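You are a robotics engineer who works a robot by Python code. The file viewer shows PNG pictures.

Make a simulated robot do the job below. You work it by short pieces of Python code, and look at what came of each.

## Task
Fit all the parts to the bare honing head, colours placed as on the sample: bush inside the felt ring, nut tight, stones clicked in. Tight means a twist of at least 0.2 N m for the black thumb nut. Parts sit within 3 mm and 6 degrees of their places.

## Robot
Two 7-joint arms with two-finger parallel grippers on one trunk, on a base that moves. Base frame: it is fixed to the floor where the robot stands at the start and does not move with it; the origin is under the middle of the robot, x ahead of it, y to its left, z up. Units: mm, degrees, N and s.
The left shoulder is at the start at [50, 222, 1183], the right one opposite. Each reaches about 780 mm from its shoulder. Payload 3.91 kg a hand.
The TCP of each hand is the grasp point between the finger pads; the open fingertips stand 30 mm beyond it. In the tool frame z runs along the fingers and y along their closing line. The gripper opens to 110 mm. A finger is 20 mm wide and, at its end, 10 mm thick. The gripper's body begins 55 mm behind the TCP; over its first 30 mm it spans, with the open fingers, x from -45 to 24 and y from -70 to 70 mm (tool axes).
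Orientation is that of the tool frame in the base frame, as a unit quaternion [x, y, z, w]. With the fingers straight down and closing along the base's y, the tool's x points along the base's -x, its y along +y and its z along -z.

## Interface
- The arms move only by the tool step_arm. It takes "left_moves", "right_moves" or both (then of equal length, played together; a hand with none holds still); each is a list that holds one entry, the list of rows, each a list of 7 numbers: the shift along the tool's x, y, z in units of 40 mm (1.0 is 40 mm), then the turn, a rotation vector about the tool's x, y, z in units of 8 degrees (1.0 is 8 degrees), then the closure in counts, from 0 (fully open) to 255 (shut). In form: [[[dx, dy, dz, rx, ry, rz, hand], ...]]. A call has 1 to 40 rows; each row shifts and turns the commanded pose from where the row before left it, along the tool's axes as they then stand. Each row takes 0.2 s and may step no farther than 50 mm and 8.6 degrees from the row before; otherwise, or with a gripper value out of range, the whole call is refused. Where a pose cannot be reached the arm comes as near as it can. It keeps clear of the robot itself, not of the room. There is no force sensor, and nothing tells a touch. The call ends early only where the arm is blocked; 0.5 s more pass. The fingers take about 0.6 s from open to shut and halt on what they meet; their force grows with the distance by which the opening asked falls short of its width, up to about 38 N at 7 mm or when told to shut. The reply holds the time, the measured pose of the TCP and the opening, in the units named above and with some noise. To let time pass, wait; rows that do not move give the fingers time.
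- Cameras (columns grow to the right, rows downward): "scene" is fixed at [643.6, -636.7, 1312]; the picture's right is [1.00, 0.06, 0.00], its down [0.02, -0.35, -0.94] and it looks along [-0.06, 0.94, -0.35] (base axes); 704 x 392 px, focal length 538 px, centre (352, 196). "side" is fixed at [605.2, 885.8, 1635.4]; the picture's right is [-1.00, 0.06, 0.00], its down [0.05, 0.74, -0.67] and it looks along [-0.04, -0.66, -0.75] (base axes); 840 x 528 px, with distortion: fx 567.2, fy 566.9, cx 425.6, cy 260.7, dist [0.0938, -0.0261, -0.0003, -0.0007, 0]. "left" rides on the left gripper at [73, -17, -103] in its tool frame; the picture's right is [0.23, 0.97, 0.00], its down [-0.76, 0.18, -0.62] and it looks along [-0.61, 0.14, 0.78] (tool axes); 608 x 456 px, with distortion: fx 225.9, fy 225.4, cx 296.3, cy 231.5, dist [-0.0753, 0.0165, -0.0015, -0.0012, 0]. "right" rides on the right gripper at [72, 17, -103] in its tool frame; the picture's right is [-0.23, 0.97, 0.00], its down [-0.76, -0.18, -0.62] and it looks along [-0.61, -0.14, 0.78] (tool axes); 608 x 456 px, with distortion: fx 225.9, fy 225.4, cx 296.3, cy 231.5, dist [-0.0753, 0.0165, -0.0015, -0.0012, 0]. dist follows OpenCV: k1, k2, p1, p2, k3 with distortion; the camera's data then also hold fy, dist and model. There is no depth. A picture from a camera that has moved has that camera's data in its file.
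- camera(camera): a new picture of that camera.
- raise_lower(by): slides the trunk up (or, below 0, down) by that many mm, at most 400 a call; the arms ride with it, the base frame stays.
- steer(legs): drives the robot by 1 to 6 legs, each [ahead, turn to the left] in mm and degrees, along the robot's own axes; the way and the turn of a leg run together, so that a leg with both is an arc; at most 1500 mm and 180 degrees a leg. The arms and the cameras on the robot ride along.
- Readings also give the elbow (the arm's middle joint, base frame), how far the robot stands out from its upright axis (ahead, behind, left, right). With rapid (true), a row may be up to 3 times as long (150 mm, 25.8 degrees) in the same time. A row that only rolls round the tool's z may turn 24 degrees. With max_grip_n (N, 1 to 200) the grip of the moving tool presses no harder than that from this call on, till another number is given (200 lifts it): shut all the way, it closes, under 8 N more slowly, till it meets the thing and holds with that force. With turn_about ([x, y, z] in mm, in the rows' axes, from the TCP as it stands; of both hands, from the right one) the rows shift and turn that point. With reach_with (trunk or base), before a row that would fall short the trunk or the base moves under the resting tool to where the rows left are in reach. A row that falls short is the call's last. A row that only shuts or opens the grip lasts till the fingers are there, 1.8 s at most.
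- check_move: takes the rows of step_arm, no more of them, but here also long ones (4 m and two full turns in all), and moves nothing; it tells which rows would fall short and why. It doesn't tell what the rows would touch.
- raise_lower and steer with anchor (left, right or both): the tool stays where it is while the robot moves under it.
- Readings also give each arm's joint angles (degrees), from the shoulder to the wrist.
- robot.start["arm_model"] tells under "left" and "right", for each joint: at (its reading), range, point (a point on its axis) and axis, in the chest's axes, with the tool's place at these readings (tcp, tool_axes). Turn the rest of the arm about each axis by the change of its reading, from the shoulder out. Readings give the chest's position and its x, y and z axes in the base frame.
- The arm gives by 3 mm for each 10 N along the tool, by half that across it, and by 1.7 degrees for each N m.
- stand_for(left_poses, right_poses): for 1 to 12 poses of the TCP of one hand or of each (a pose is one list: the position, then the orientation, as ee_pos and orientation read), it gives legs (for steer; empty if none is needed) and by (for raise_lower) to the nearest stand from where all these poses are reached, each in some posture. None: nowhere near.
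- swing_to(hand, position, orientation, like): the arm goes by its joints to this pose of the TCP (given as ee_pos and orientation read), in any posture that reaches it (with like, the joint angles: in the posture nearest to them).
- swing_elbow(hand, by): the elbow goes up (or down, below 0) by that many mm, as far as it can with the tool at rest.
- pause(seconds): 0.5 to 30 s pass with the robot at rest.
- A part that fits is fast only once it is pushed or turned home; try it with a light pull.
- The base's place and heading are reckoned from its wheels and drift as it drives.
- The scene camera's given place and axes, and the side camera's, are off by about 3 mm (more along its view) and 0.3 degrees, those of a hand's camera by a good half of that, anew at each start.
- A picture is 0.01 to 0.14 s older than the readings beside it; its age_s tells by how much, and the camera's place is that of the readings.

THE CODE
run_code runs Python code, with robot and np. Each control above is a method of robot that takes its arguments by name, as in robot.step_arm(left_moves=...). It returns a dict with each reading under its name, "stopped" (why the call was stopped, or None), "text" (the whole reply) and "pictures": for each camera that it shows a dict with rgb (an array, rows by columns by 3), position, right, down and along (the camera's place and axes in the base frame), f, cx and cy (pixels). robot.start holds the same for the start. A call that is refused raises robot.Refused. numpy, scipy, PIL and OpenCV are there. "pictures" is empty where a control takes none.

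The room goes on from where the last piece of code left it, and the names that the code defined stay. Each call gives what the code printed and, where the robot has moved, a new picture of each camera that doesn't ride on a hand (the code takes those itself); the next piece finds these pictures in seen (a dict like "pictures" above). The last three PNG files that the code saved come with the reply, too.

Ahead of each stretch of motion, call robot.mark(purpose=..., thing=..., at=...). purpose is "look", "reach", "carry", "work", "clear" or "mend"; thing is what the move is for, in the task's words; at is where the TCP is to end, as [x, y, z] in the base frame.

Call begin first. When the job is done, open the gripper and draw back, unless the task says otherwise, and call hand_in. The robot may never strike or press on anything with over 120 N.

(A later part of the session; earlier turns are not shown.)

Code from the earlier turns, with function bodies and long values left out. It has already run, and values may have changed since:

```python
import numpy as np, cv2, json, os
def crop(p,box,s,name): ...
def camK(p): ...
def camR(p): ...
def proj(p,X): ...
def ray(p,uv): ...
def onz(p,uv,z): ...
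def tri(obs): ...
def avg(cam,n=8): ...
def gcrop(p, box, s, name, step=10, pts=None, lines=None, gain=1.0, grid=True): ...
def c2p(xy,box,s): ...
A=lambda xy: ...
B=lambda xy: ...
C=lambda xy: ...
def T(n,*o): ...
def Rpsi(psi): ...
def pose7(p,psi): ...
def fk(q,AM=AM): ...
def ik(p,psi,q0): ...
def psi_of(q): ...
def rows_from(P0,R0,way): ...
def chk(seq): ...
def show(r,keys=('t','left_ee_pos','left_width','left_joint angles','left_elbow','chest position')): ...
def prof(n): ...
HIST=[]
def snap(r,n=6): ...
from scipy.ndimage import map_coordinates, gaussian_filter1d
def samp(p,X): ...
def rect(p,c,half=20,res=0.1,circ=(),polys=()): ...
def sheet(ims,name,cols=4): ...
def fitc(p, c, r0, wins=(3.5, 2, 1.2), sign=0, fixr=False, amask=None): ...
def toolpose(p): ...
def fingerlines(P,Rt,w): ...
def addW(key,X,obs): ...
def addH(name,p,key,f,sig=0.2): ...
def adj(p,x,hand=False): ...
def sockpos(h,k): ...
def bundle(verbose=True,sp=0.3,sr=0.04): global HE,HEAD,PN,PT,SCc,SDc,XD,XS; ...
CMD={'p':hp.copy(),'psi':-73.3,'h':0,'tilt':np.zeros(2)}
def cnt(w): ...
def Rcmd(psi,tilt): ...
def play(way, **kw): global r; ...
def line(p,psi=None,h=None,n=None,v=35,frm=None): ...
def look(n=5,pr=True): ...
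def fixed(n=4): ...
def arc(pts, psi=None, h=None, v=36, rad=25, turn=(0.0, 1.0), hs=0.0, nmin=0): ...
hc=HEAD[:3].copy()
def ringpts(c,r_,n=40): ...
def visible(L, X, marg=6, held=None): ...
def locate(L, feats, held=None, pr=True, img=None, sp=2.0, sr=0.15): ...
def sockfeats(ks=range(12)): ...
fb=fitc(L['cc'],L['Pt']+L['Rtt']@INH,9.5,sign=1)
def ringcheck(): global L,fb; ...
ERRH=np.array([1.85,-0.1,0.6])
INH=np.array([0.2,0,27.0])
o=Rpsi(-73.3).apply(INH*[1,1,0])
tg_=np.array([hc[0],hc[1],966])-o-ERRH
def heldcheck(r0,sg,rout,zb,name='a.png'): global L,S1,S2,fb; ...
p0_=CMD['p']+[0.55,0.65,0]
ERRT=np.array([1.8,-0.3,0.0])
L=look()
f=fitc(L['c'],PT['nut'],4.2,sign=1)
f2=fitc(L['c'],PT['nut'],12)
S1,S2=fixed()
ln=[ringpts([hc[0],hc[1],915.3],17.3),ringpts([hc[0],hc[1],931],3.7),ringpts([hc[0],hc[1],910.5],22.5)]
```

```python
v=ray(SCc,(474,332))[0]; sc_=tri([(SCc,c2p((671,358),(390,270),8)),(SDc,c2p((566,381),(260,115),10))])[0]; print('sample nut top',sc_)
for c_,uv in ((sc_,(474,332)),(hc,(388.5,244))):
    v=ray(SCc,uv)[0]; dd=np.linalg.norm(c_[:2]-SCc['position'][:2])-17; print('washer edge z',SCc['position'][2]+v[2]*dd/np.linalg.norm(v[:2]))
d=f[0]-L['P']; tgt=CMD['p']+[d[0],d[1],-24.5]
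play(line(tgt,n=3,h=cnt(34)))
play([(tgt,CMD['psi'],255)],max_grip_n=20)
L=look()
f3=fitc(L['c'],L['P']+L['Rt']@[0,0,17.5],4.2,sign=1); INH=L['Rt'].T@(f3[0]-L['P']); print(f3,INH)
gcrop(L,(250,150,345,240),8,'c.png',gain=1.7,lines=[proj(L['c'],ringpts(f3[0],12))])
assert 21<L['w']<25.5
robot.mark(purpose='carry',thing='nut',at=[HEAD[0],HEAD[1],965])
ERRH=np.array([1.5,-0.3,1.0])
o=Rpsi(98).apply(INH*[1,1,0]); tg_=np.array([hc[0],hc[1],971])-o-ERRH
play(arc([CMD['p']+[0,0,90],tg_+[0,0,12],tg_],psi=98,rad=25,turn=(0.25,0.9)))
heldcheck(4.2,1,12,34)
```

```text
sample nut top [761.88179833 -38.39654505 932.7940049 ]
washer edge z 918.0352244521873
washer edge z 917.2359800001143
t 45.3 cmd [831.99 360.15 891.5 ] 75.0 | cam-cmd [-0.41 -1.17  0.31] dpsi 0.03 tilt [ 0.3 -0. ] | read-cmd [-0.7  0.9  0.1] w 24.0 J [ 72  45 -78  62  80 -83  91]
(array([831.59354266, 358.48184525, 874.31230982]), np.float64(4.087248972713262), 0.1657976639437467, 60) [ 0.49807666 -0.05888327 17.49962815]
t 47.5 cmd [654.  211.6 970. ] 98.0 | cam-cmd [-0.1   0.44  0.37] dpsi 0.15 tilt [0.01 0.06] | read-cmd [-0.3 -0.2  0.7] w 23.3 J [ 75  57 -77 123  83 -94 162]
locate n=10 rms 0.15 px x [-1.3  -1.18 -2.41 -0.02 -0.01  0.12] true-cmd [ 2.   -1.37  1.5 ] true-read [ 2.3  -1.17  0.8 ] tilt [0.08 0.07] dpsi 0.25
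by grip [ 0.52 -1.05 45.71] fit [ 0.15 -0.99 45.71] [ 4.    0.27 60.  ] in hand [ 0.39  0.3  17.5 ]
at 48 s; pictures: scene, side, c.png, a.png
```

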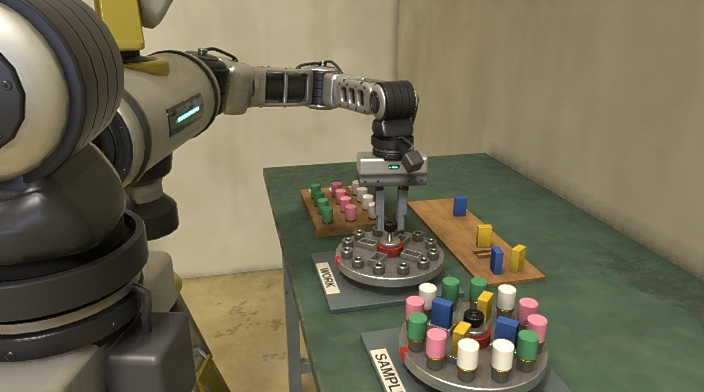

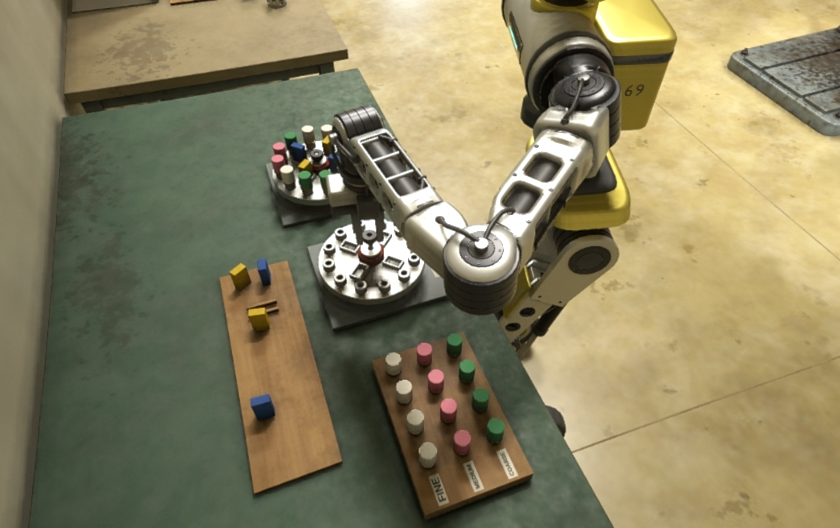

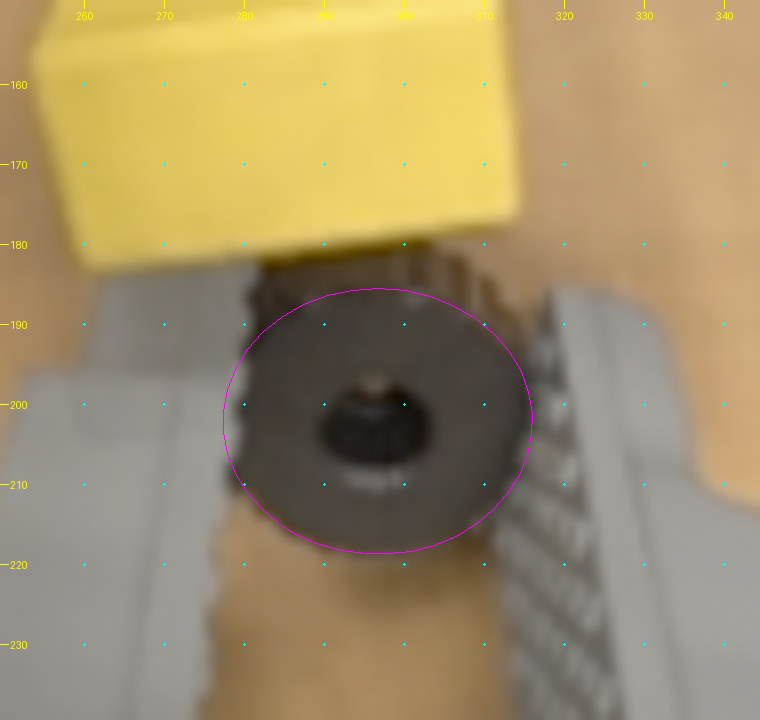

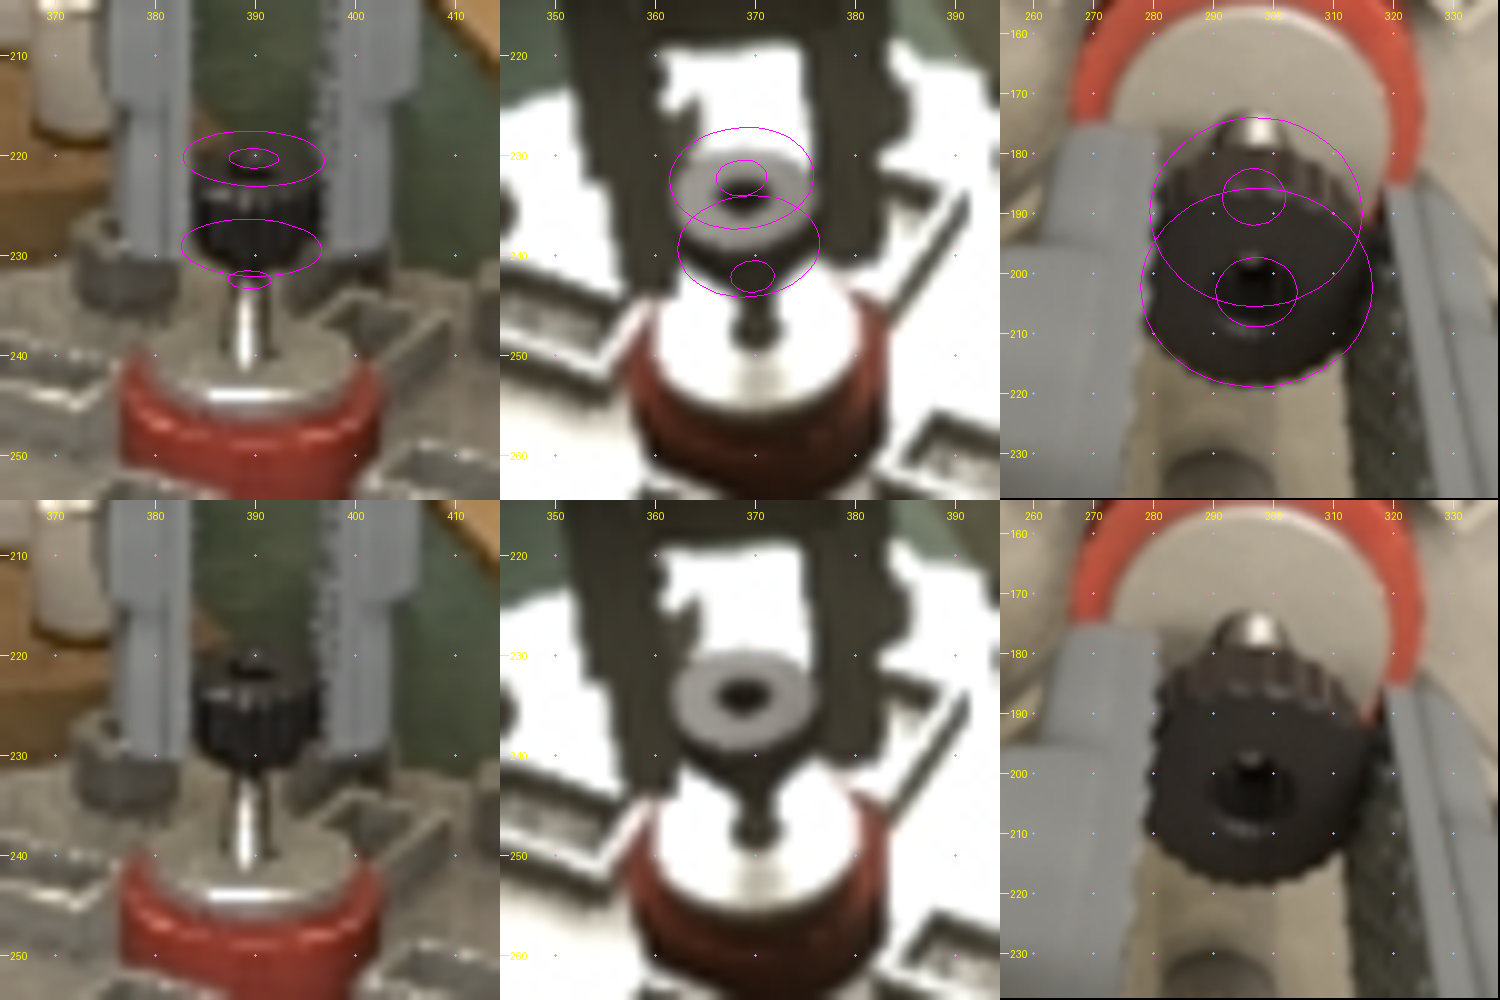

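```python
g=fitc(S2,fb[0]+[0,1,-2],4.2,sign=1,wins=(2.5,1.5)); g2=fitc(S2,g[0],12,sign=0,wins=(2.5,1.5)); print(g,g2)
uh=proj(L['cc'],L['Pt']+L['Rtt']@INH)[0]
X,e=tri([(S2,proj(S2,g[0])[0]),(L['cc'],uh)]); print(X-hc,X,e,L['Rtt'].T@(X-L['Pt']),proj(S1,X))
X2,e=tri([(S2,proj(S2,g[0])[0]),(S1,(389.7,221.5))]); print(X2-hc,e)
ln=[ringpts(X,4.2),ringpts(X,12),ringpts(X-[0,0,9],12),ringpts(X-[0,0,15],8)]
sheet([gcrop(S1,(375,210,405,240),16,None,lines=[proj(S1,l) for l in ln],gain=1.8),gcrop(S2,(355,222,385,252),16,None,lines=[proj(S2,l) for l in ln],gain=1.5),gcrop(L,(266,165,326,225),8,None,lines=[proj(L['cc'],l) for l in ln],gain=2),
       gcrop(S1,(375,210,405,240),16,None,gain=1.8),gcrop(S2,(355,222,385,252),16,None,gain=1.5),gcrop(L,(266,165,326,225),8,None,gain=2)],'a.png',3)
```

```text
(array([655.47710554, 212.37142426, 952.00446374]), np.float64(4.317814556499144), 0.10694771405089881, 60) (array([655.52507859, 212.70202786, 952.00446374]), np.float64(11.882790869723479), 0.186134854457684, 60)
[-0.10624314  0.62221477 42.7771546 ] [655.52434367 211.44051918 951.06767435] [array([ 0.02, -0.  ]), array([-0.04, -0.01])] [-1.24536258  0.32732036 20.43771757] [[389.68529905 221.55053085]]
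[-0.08367834  0.6932261  42.84093458] [array([-0.,  0.]), array([-0.,  0.])]
at 48 s; pictures: a.png
```

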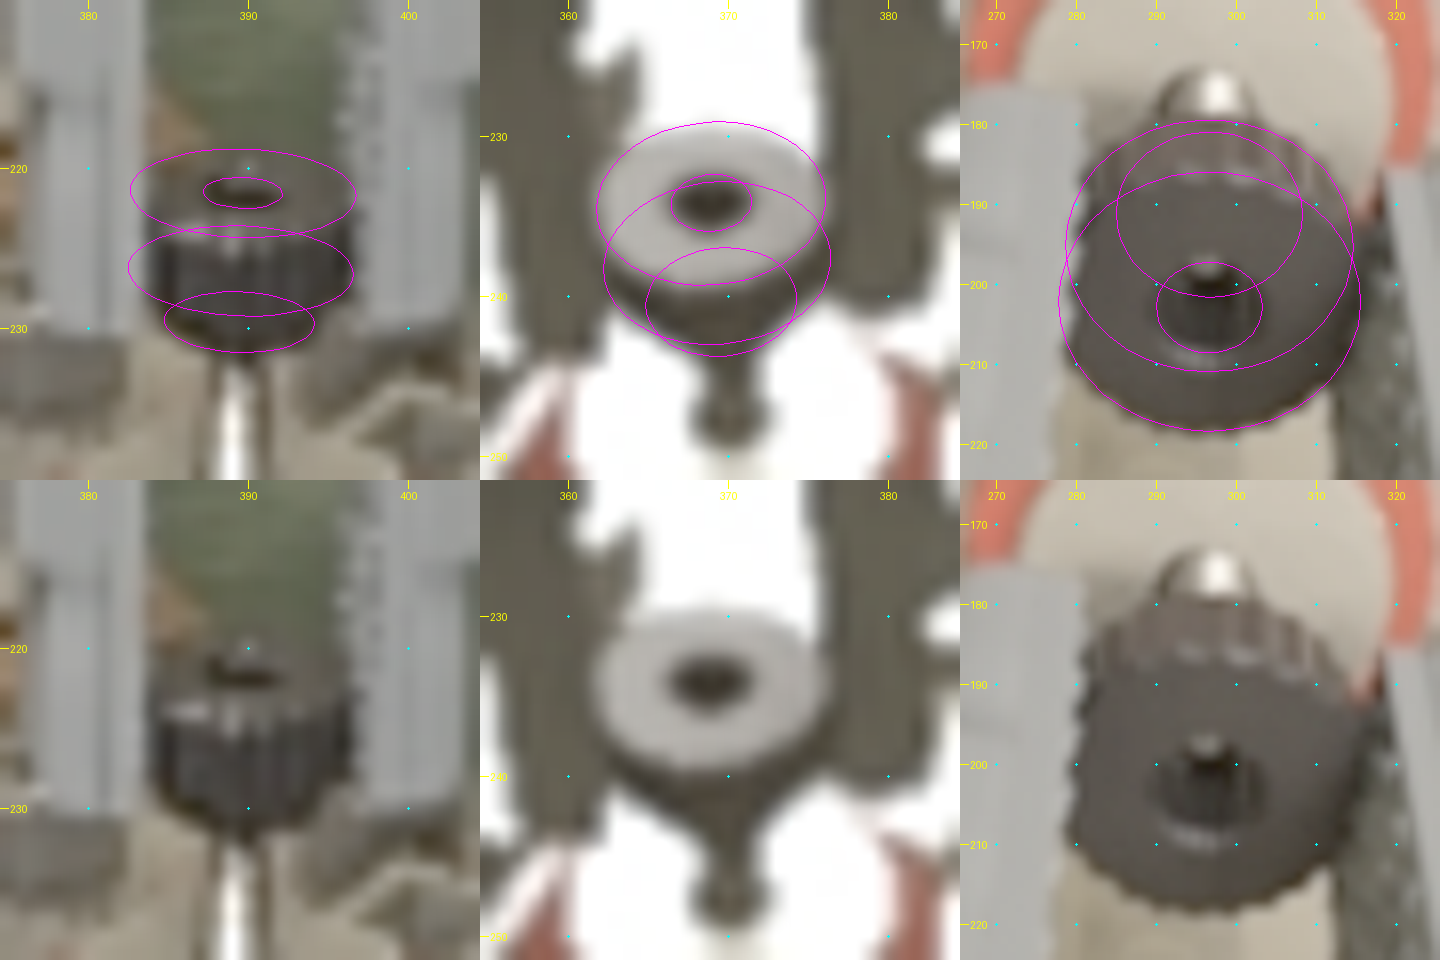

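```python
INH=np.array([-1.25,0.25,20.44])
p0_=CMD['p']+[0.1,-0.62,0]
play([(p0_+[0,0,-d],98,255) for d in (1.5,4,6.5,8.5)])
def nutcheck(name='a.png',pr=True):
    global L,S1,S2,XN
    L=look(); locate(L,sockfeats(),held=(12,INH[2],35))
    X=L['Pt']+L['Rtt']@INH; XN=X
    print('nut by grip',(X-hc).round(2),'top z %.2f'%X[2])
    S1,S2=fixed()
    ln=[ringpts(X,4.2),ringpts(X,12)]
    sheet([gcrop(S1,(372,215,406,249),14,None,lines=[proj(S1,l) for l in ln],gain=1.6),gcrop(S2,(352,222,386,256),14,None,lines=[proj(S2,l) for l in ln],gain=1.3),gcrop(L,(262,162,330,230),7,None,lines=[proj(L['cc'],l) for l in ln],gain=1.8)],name,3)
nutcheck()
```

```text
t 48.6 cmd [654.1  210.98 961.5 ] 98 | cam-cmd [-0.79 -1.29  1.16] dpsi 0.15 tilt [-0.04  0.04] | read-cmd [-0.6  0.8  1.4] w 23.3 J [ 74  57 -78 122  82 -94 162]
locate n=10 rms 0.18 px x [-2.22 -0.72 -0.91 -0.08  0.06  0.04] true-cmd [ 1.87 -1.62  1.32] true-read [ 2.48 -2.44 -0.08] tilt [ 0.06 -0.02] dpsi 0.14
nut by grip [-0.06 -0.26 34.09] top z 942.38
at 49 s; pictures: scene, side, a.png
```

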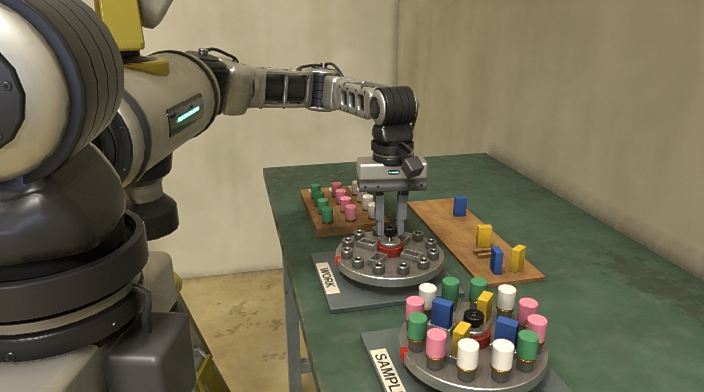

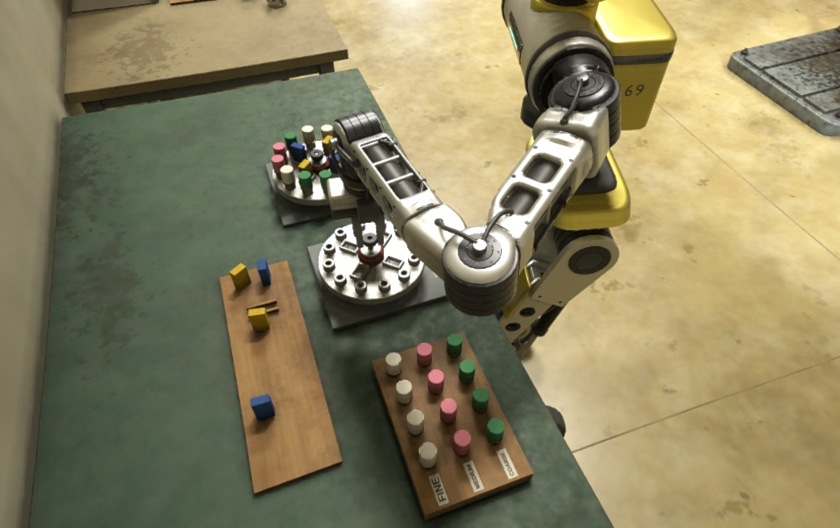

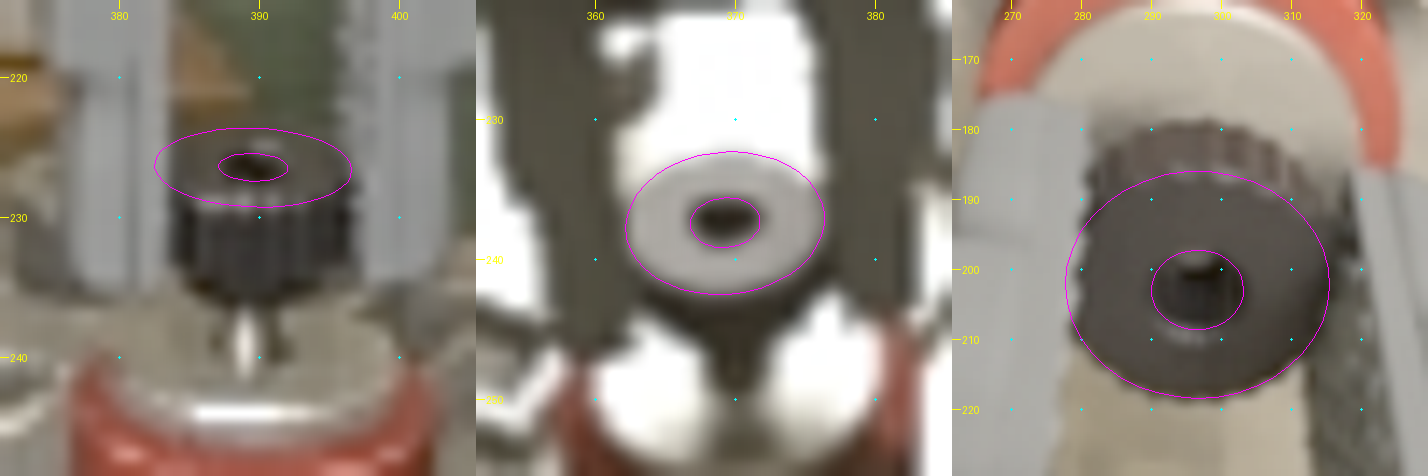

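```python
p0_=CMD['p']+[0.0,0.2,0]
play([(p0_+[0,0,-d],98,255) for d in (2,4,5.5)])
nutcheck()
```

```text
t 49.2 cmd [654.1  211.18 956.  ] 98 | cam-cmd [-1.17 -0.4   0.7 ] dpsi 0.10 tilt [0.05 0.02] | read-cmd [0.1 0.9 3. ] w 23.5 J [ 74  57 -78 122  82 -93 162]
locate n=9 rms 0.17 px x [-2.45 -0.84 -2.61  0.1  -0.    0.05] true-cmd [ 1.86 -1.48  2.34] true-read [ 1.77 -2.39 -0.66] tilt [0.04 0.12] dpsi 0.14
nut by grip [-0.07  0.13 29.61] top z 937.90
at 49 s; pictures: scene, side, a.png
```

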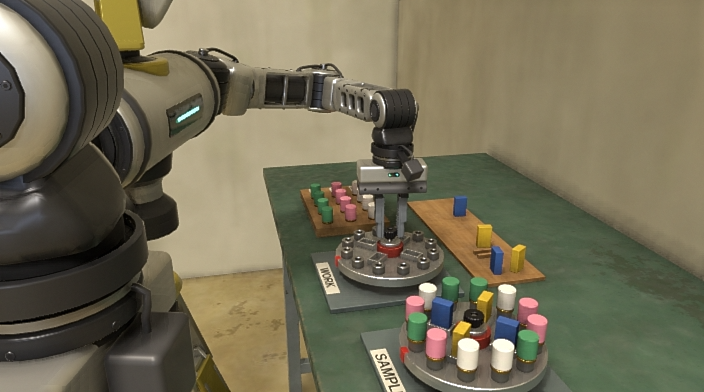

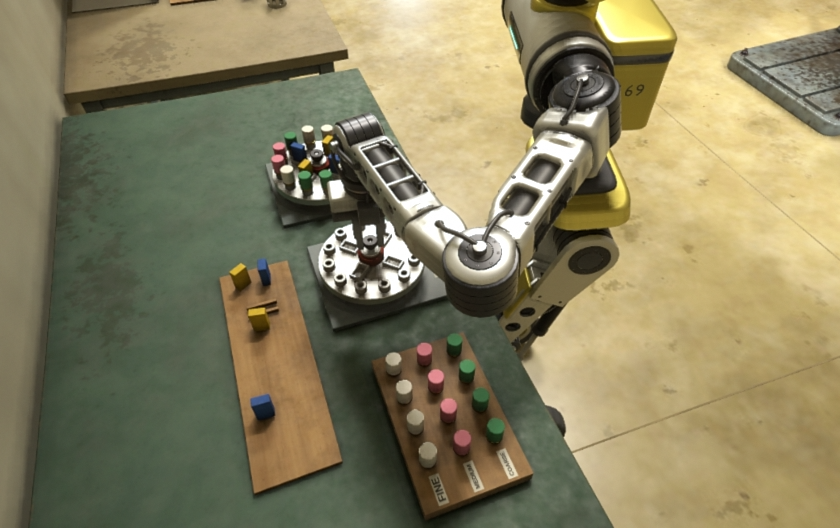

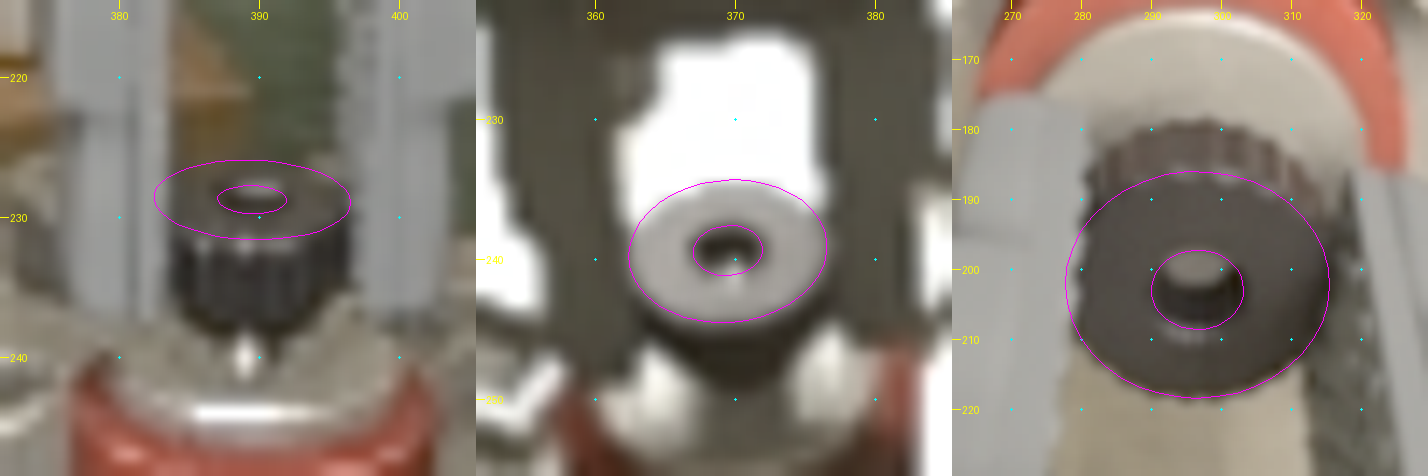

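```python
def stroke(psi1,dz,off,n,h=255):
    ax=CMD['p']+Rpsi(CMD['psi']).apply([off[0],off[1],0]); s0=CMD['psi']; W=[]
    u=np.arange(1,n+1)/n
    for t in u:
        s=s0+(psi1-s0)*t; W.append((ax-Rpsi(s).apply([off[0],off[1],0])+[0,0,dz*t],s,h))
    return W
robot.mark(purpose='work',thing='nut',at=(CMD['p']+[0,0,-2]).tolist())
try:
    play(stroke(-228,-2.0,(-0.65,0.2),16))
except robot.Refused as e:
    print('refused',e)
    play(stroke(-228,-2.0,(-0.65,0.2),39))
nutcheck()
```

```text
t 52.9 cmd [654.4  211.45 954.  ] -228.0 | cam-cmd [-1.22 -0.98  1.58] dpsi -0.28 tilt [0.01 0.12] | read-cmd [-0.8 -0.8  3.1] w 23.5 J [  81   57  -88  122   83  -88 -164]
locate n=9 rms 0.20 px x [-1.63 -1.33 -2.94 -0.06  0.02  0.05] true-cmd [ 2.17 -1.31  2.98] true-read [ 2.97 -0.46 -0.12] tilt [0.09 0.13] dpsi -0.26
nut by grip [-0.05  0.13 28.25] top z 936.54
at 53 s; pictures: scene, side, a.png
```

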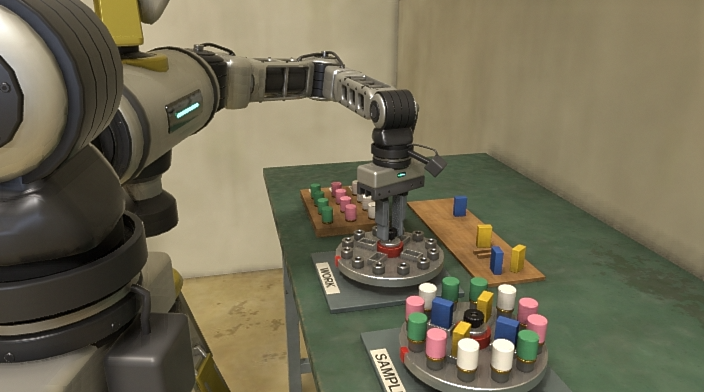

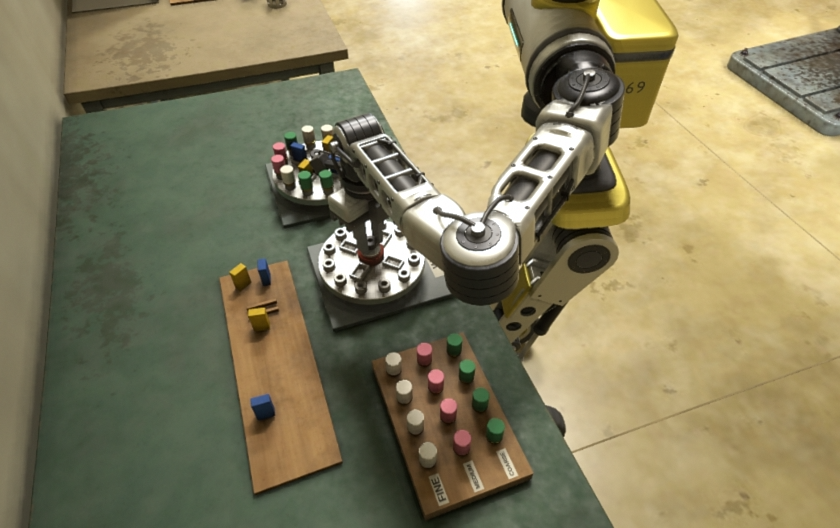

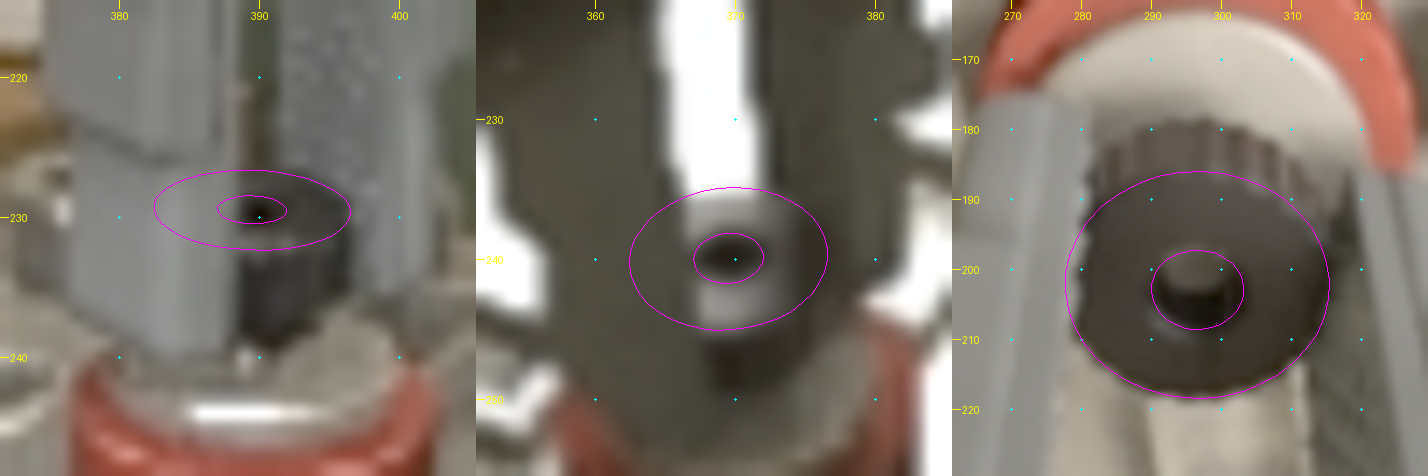

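```python
AX=CMD['p']+Rpsi(CMD['psi']).apply([-0.65,0.2,0]); print(AX)
def rewind(z,psi1=100,n=15):
    s0=CMD['psi']; p0=CMD['p'].copy(); p1=np.array([AX[0],AX[1],z])
    W=[(p0,s0,cnt(32))]+[(p0+(p1-p0)*t,s0+(psi1-s0)*t,cnt(32)) for t in np.arange(1,n+1)/n]
    return W
play(rewind(954.0)+[(np.array([AX[0],AX[1],954.0]),100,255)],max_grip_n=20)
def nutz():
    global L,S1,S2,XN
    L=look(); locate(L,sockfeats(),held=(12,15,35))
    S1,S2=fixed()
    # height from the hand camera: the nut stands on the post's axis
    z=XN[2]
    for i in range(3):
        f=fitc(L['cc'],[hc[0],hc[1],z],12,wins=(2,1.2),fixr=True,amask=lambda a:np.cos(np.radians(a-CMD['psi']))>0.45)
        v=ray(L['cc'],proj(L['cc'],f[0])[0])[0]; o=L['cc']['position']; t_=((hc[:2]-o[:2])@v[:2])/(v[:2]@v[:2]); z=o[2]+v[2]*t_
    XN=np.array([hc[0],hc[1],z]); print('nut top by hand camera %.2f'%z,'in hand',(L['Rtt'].T@(XN-L['Pt'])).round(2))
    ln=[ringpts(XN,4.2),ringpts(XN,12)]
    return [gcrop(S1,(372,215,406,249),14,None,lines=[proj(S1,l) for l in ln],gain=1.6),gcrop(S2,(352,222,386,256),14,None,lines=[proj(S2,l) for l in ln],gain=1.3),gcrop(L,(262,162,330,230),7,None,lines=[proj(L['cc'],l) for l in ln],gain=1.8)]
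i1=nutz()
play(stroke(-228,-1.4,(0,0),16))
i2=nutz(); sheet(i1+i2,'a.png',3)
```

```text
[653.81444159 211.79917849 954.        ]
t 57.4 cmd [653.81 211.8  954.  ] 100 | cam-cmd [ 0.53 -1.51  0.02] dpsi 0.25 tilt [-0.29 -0.11] | read-cmd [-0.7 -1.  -0.5] w 24.8 J [ 73  57 -78 122  81 -93 164]
locate n=9 rms 0.19 px x [-1.1  -0.65 -1.87  0.05  0.13 -0.03] true-cmd [ 2.44 -2.42  1.14] true-read [ 3.15 -1.42  1.64] tilt [-0.23 -0.03] dpsi 0.15
nut top by hand camera 937.50 in hand [-1.52  0.29 17.64]
t 61.0 cmd [653.81 211.8  952.6 ] -228.0 | cam-cmd [-0.23 -0.05  1.3 ] dpsi -0.19 tilt [-0.39  0.11] | read-cmd [-1.1  1.7  0.3] w 23.4 J [  81   58  -88  122   83  -88 -164]
locate n=9 rms 0.24 px x [-0.88 -1.49 -1.22 -0.07  0.01  0.06] true-cmd [ 1.97 -0.49  1.22] true-read [ 3.08 -2.19  0.92] tilt [-0.31  0.1 ] dpsi -0.15
nut top by hand camera 936.07 in hand [ 0.35  0.39 17.75]
at 61 s; pictures: scene, side, a.png
```

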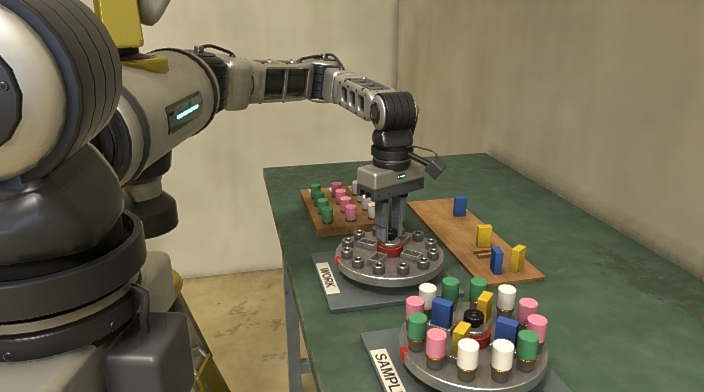

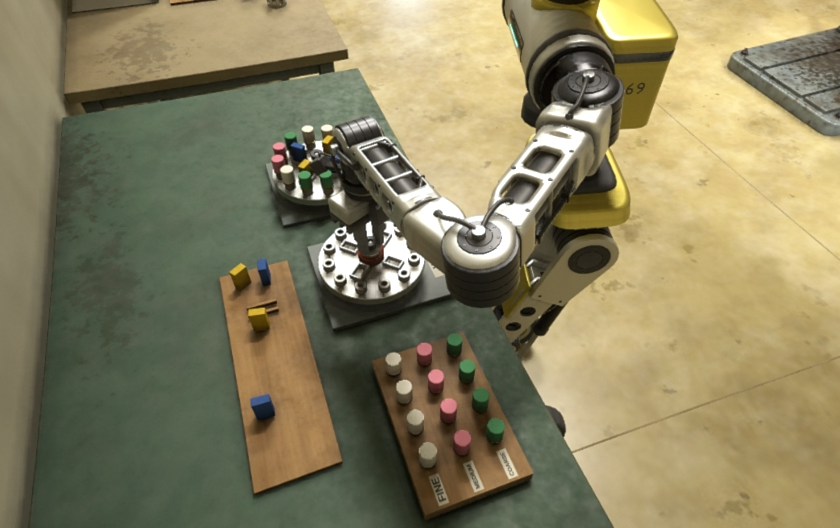

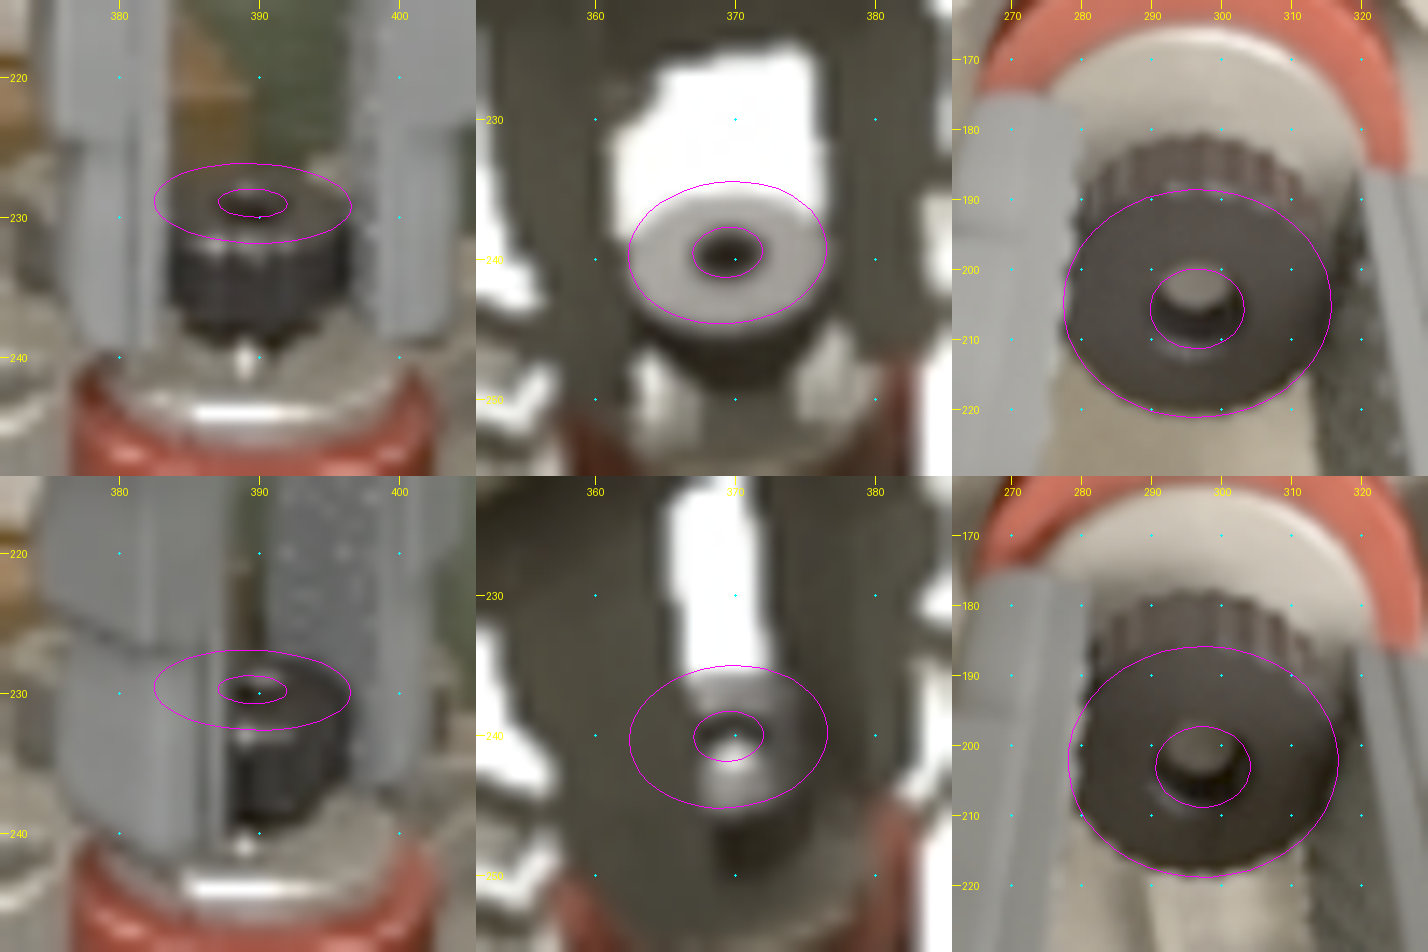

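```python
play(rewind(952.6)+[(np.array([AX[0],AX[1],952.6]),100,255)],max_grip_n=20)
i1=nutz()
play(stroke(-228,-1.4,(0,0),16))
i2=nutz(); sheet(i1+i2,'a.png',3)
```

```text
t 65.6 cmd [653.81 211.8  952.6 ] 100 | cam-cmd [-0.16 -0.72  1.34] dpsi -0.01 tilt [-0.12  0.15] | read-cmd [ 0.3 -0.1  0.9] w 24.8 J [ 72  57 -77 122  80 -93 164]
locate n=9 rms 0.18 px x [-1.67 -1.91 -1.61  0.05  0.01  0.03] true-cmd [ 2.35 -2.26  1.46] true-read [ 2.06 -2.16  0.56] tilt [-0.11  0.2 ] dpsi 0.00
nut top by hand camera 936.52 in hand [-1.29  0.27 17.55]
t 69.2 cmd [653.81 211.8  951.2 ] -228.0 | cam-cmd [-1.01  0.51  0.5 ] dpsi -0.03 tilt [-0.03  0.36] | read-cmd [-0.4  1.   0.3] w 23.3 J [  82   58  -90  122   83  -87 -163]
locate n=9 rms 0.22 px x [-0.87 -1.77 -2.56 -0.1  -0.08 -0.02] true-cmd [ 1.96 -0.73  1.27] true-read [ 2.38 -1.73  0.97] tilt [0.   0.24] dpsi 0.01
nut top by hand camera 934.99 in hand [ 0.14  0.33 17.48]
at 69 s; pictures: scene, side, a.png
```

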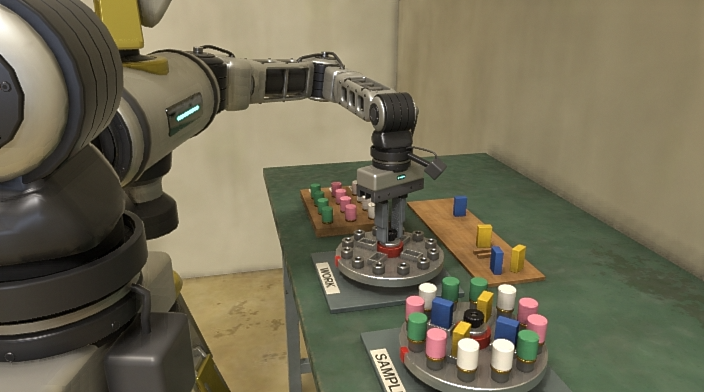

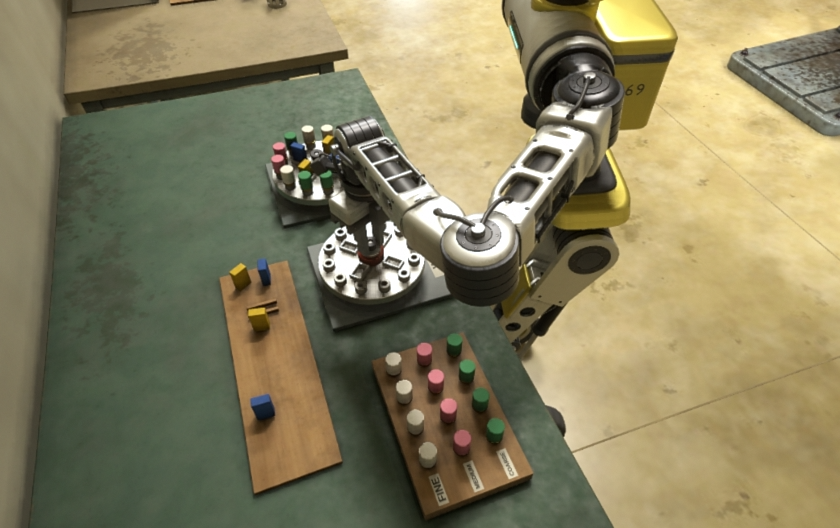

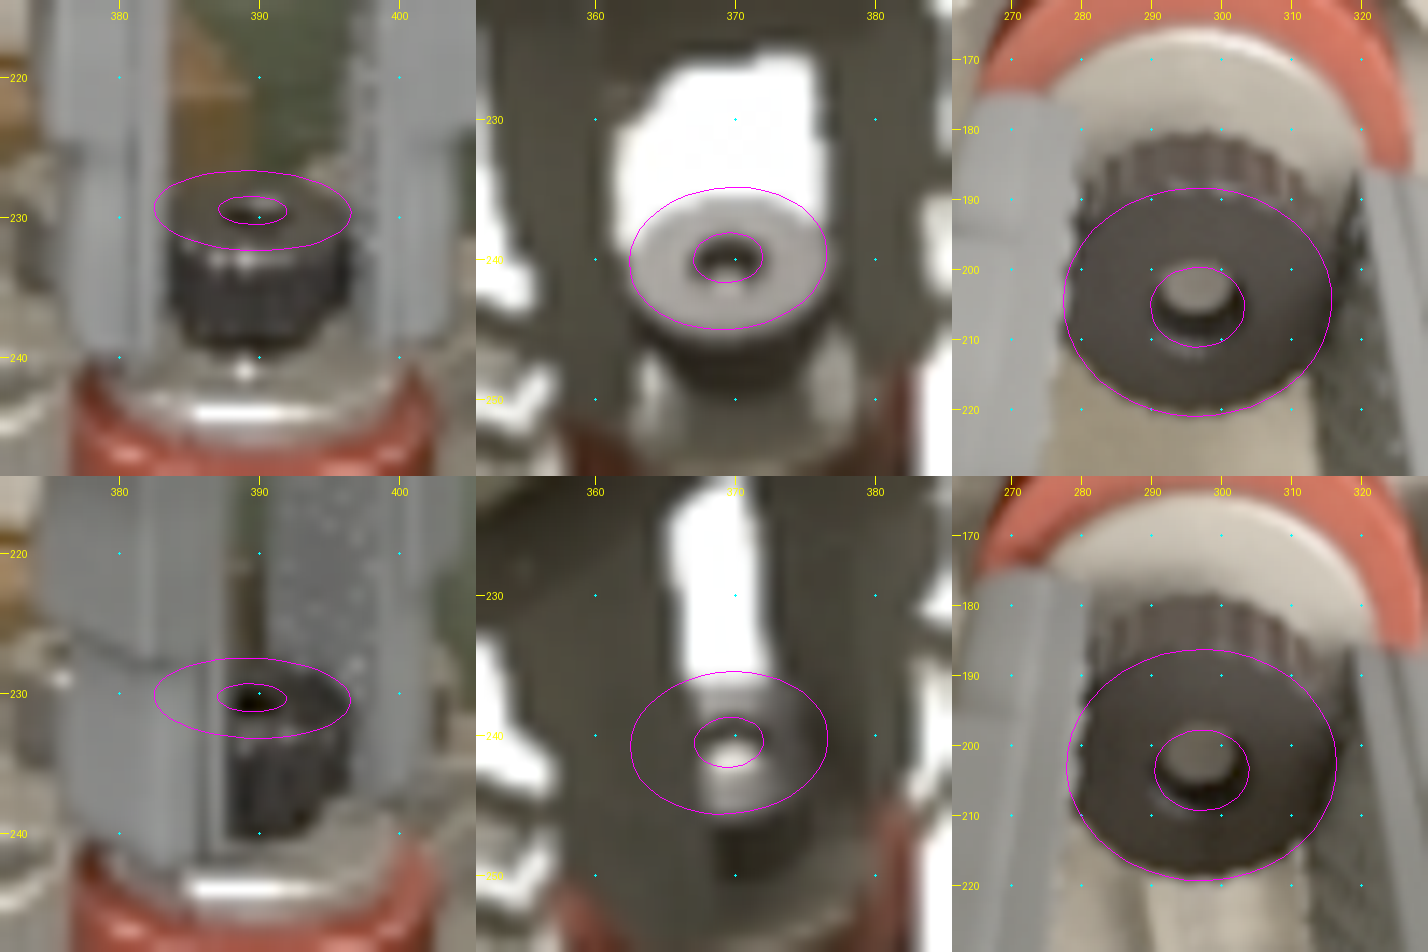

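```python
def knurl(L,z):
    a=np.arange(-50,50.1,0.5); th=np.radians(L['psit']+180+a); zs=np.arange(2.0,7.6,0.5)
    X=np.stack([hc[0]+12*np.cos(th)[None]+0*zs[:,None],hc[1]+12*np.sin(th)[None]+0*zs[:,None],z-zs[:,None]+0*th[None]],-1)
    I=samp(L['cc'],X).mean((0,2)); I=I-gaussian_filter1d(I,16); w=np.hanning(len(a))
    ns=np.arange(16,40); c=np.array([np.sum(I*w*np.exp(-1j*n*np.radians(a))) for n in ns]); n=ns[np.abs(c).argmax()]
    ph={m:round(float((-np.degrees(np.angle(c[ns==m][0]))/m)%(360/m)),1) for m in (24,)}
    return int(n),ph
for h_ in [h for h in HIST if 'cc' in h][-5:]: print(knurl(h_,h_['Pt'][2]-18))
play(rewind(951.2)+[(np.array([AX[0],AX[1],951.2]),100,255)],max_grip_n=20)
i1=nutz(); print(knurl(L,XN[2]-0.5))
play(stroke(100-157.5,-0.6,(0,0),8))
i2=nutz(); print(knurl(L,XN[2]-0.5)); sheet(i1+i2,'a.png',3)
```

```text
(22, {24: 4.2})
(22, {24: 5.3})
(22, {24: 2.8})
(21, {24: 4.5})
(21, {24: 3.2})
t 74.4 cmd [653.81 211.8  951.2 ] 100 | cam-cmd [-0.83 -2.48 -0.02] dpsi -0.01 tilt [-0.21  0.06] | read-cmd [ 0.4 -0.6 -0.2] w 24.9 J [ 72  57 -78 122  80 -92 164]
locate n=9 rms 0.21 px x [-2.91 -0.38 -1.1   0.09  0.07  0.02] true-cmd [ 2.3  -2.04  0.71] true-read [ 1.92 -1.44  0.91] tilt [-0.19  0.16] dpsi -0.03
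nut top by hand camera 935.29 in hand [-1.07  0.25 16.62]
(21, {24: 5.0})
t 76.4 cmd [653.81 211.8  950.6 ] -57.5 | cam-cmd [ 0.12 -1.31 -0.13] dpsi -0.07 tilt [-0.34 -0.2 ] | read-cmd [ 0.6 -0.7  0. ] w 24.6 J [ 78  57 -84 122  82 -90   6]
locate n=9 rms 0.19 px x [ 0.86  0.11 -0.32  0.16 -0.28 -0.08] true-cmd [ 1.28 -0.36  0.38] true-read [0.7  0.34 0.38] tilt [-0.04 -0.12] dpsi 0.05
nut top by hand camera 934.32 in hand [-0.78  0.15 16.65]
(20, {24: 5.7})
at 76 s; pictures: scene, side, a.png
```

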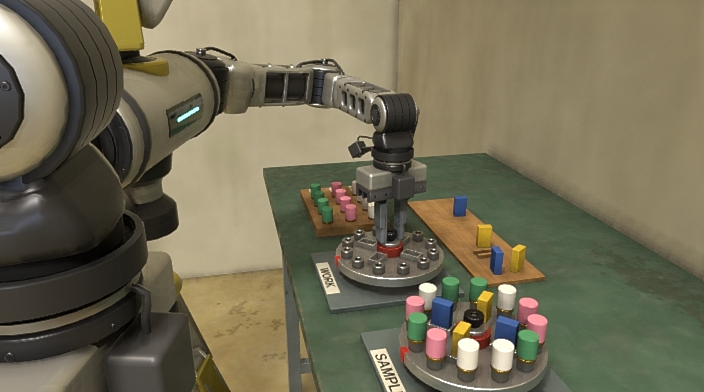

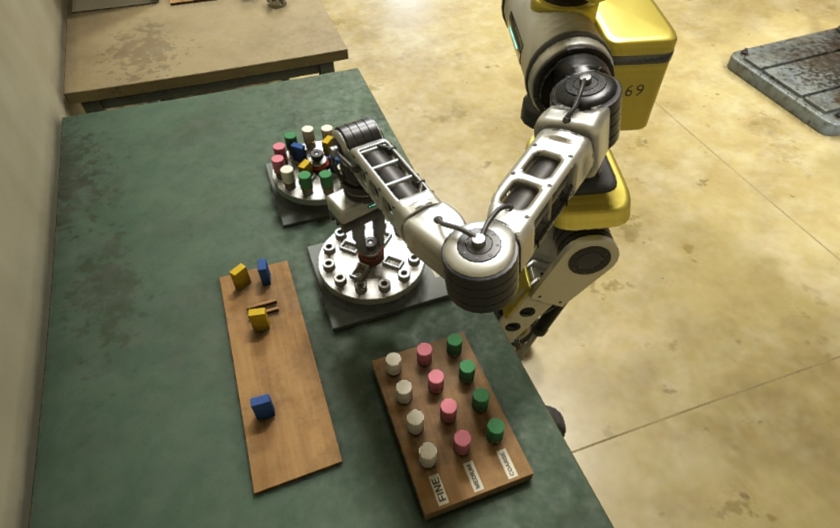

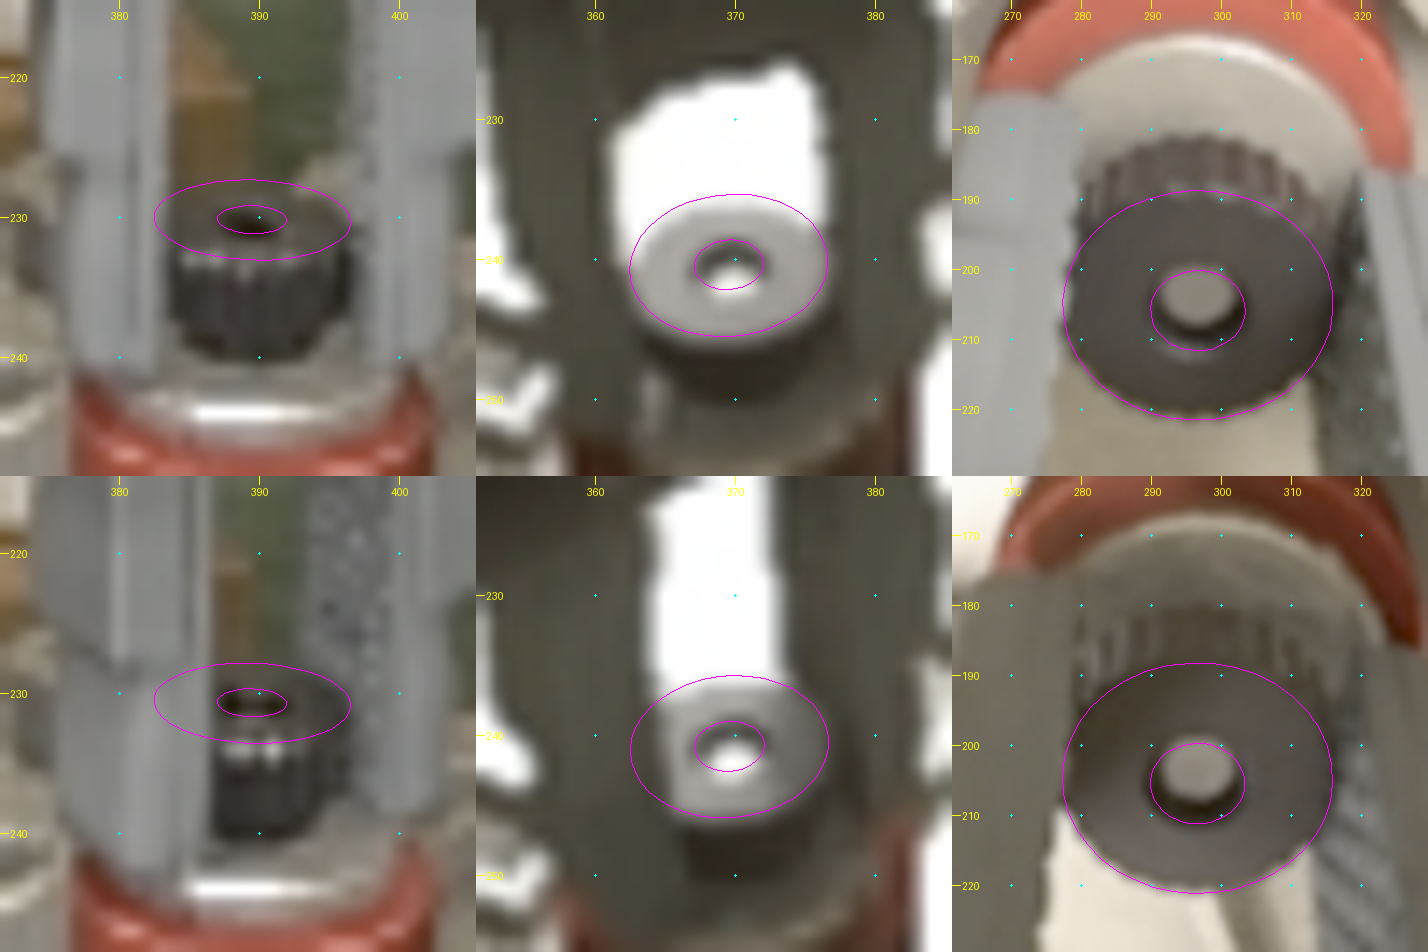

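```python
play(stroke(-57.5-81,-0.3,(0,0),5))
i1=nutz(); print(knurl(L,XN[2]-0.5))
lag=(L['psit']-CMD['psi']+180)%360-180
if lag<0.4:
    play(stroke(-57.5-162,-0.3,(0,0),5))
    i2=nutz(); print(knurl(L,XN[2]-0.5))
sheet(i1+i2,'a.png',3)
```

```text
t 77.8 cmd [653.81 211.8  950.3 ] -138.5 | cam-cmd [-0.97 -1.33 -0.52] dpsi -0.05 tilt [-0.24 -0.1 ] | read-cmd [-0.7  0.1 -0.5] w 23.6 J [ 79  57 -86 122  82 -89 -74]
locate n=9 rms 0.26 px x [ 1.35 -1.04 -2.05  0.03 -0.17  0.06] true-cmd [ 1.61 -0.66  0.47] true-read [ 2.33 -0.76  0.97] tilt [-0.18 -0.18] dpsi 0.11
nut top by hand camera 934.22 in hand [1.000e-02 3.800e-01 1.655e+01]
(20, {24: 2.5})
t 79.2 cmd [653.81 211.8  950.  ] -219.5 | cam-cmd [-1.14 -0.13  1.09] dpsi 0.34 tilt [-0.26  0.31] | read-cmd [-0.1  0.3 -0.6] w 23.6 J [  82   57  -89  122   83  -88 -155]
locate n=8 rms 0.21 px x [-0.86 -2.35 -1.34 -0.17 -0.02  0.01] true-cmd [ 1.89 -0.72  0.43] true-read [ 2.01 -1.02  1.03] tilt [-0.12  0.22] dpsi 0.36
nut top by hand camera 933.84 in hand [ 0.17  0.28 16.58]
(21, {24: 2.8})
at 79 s; pictures: scene, side, a.png
```

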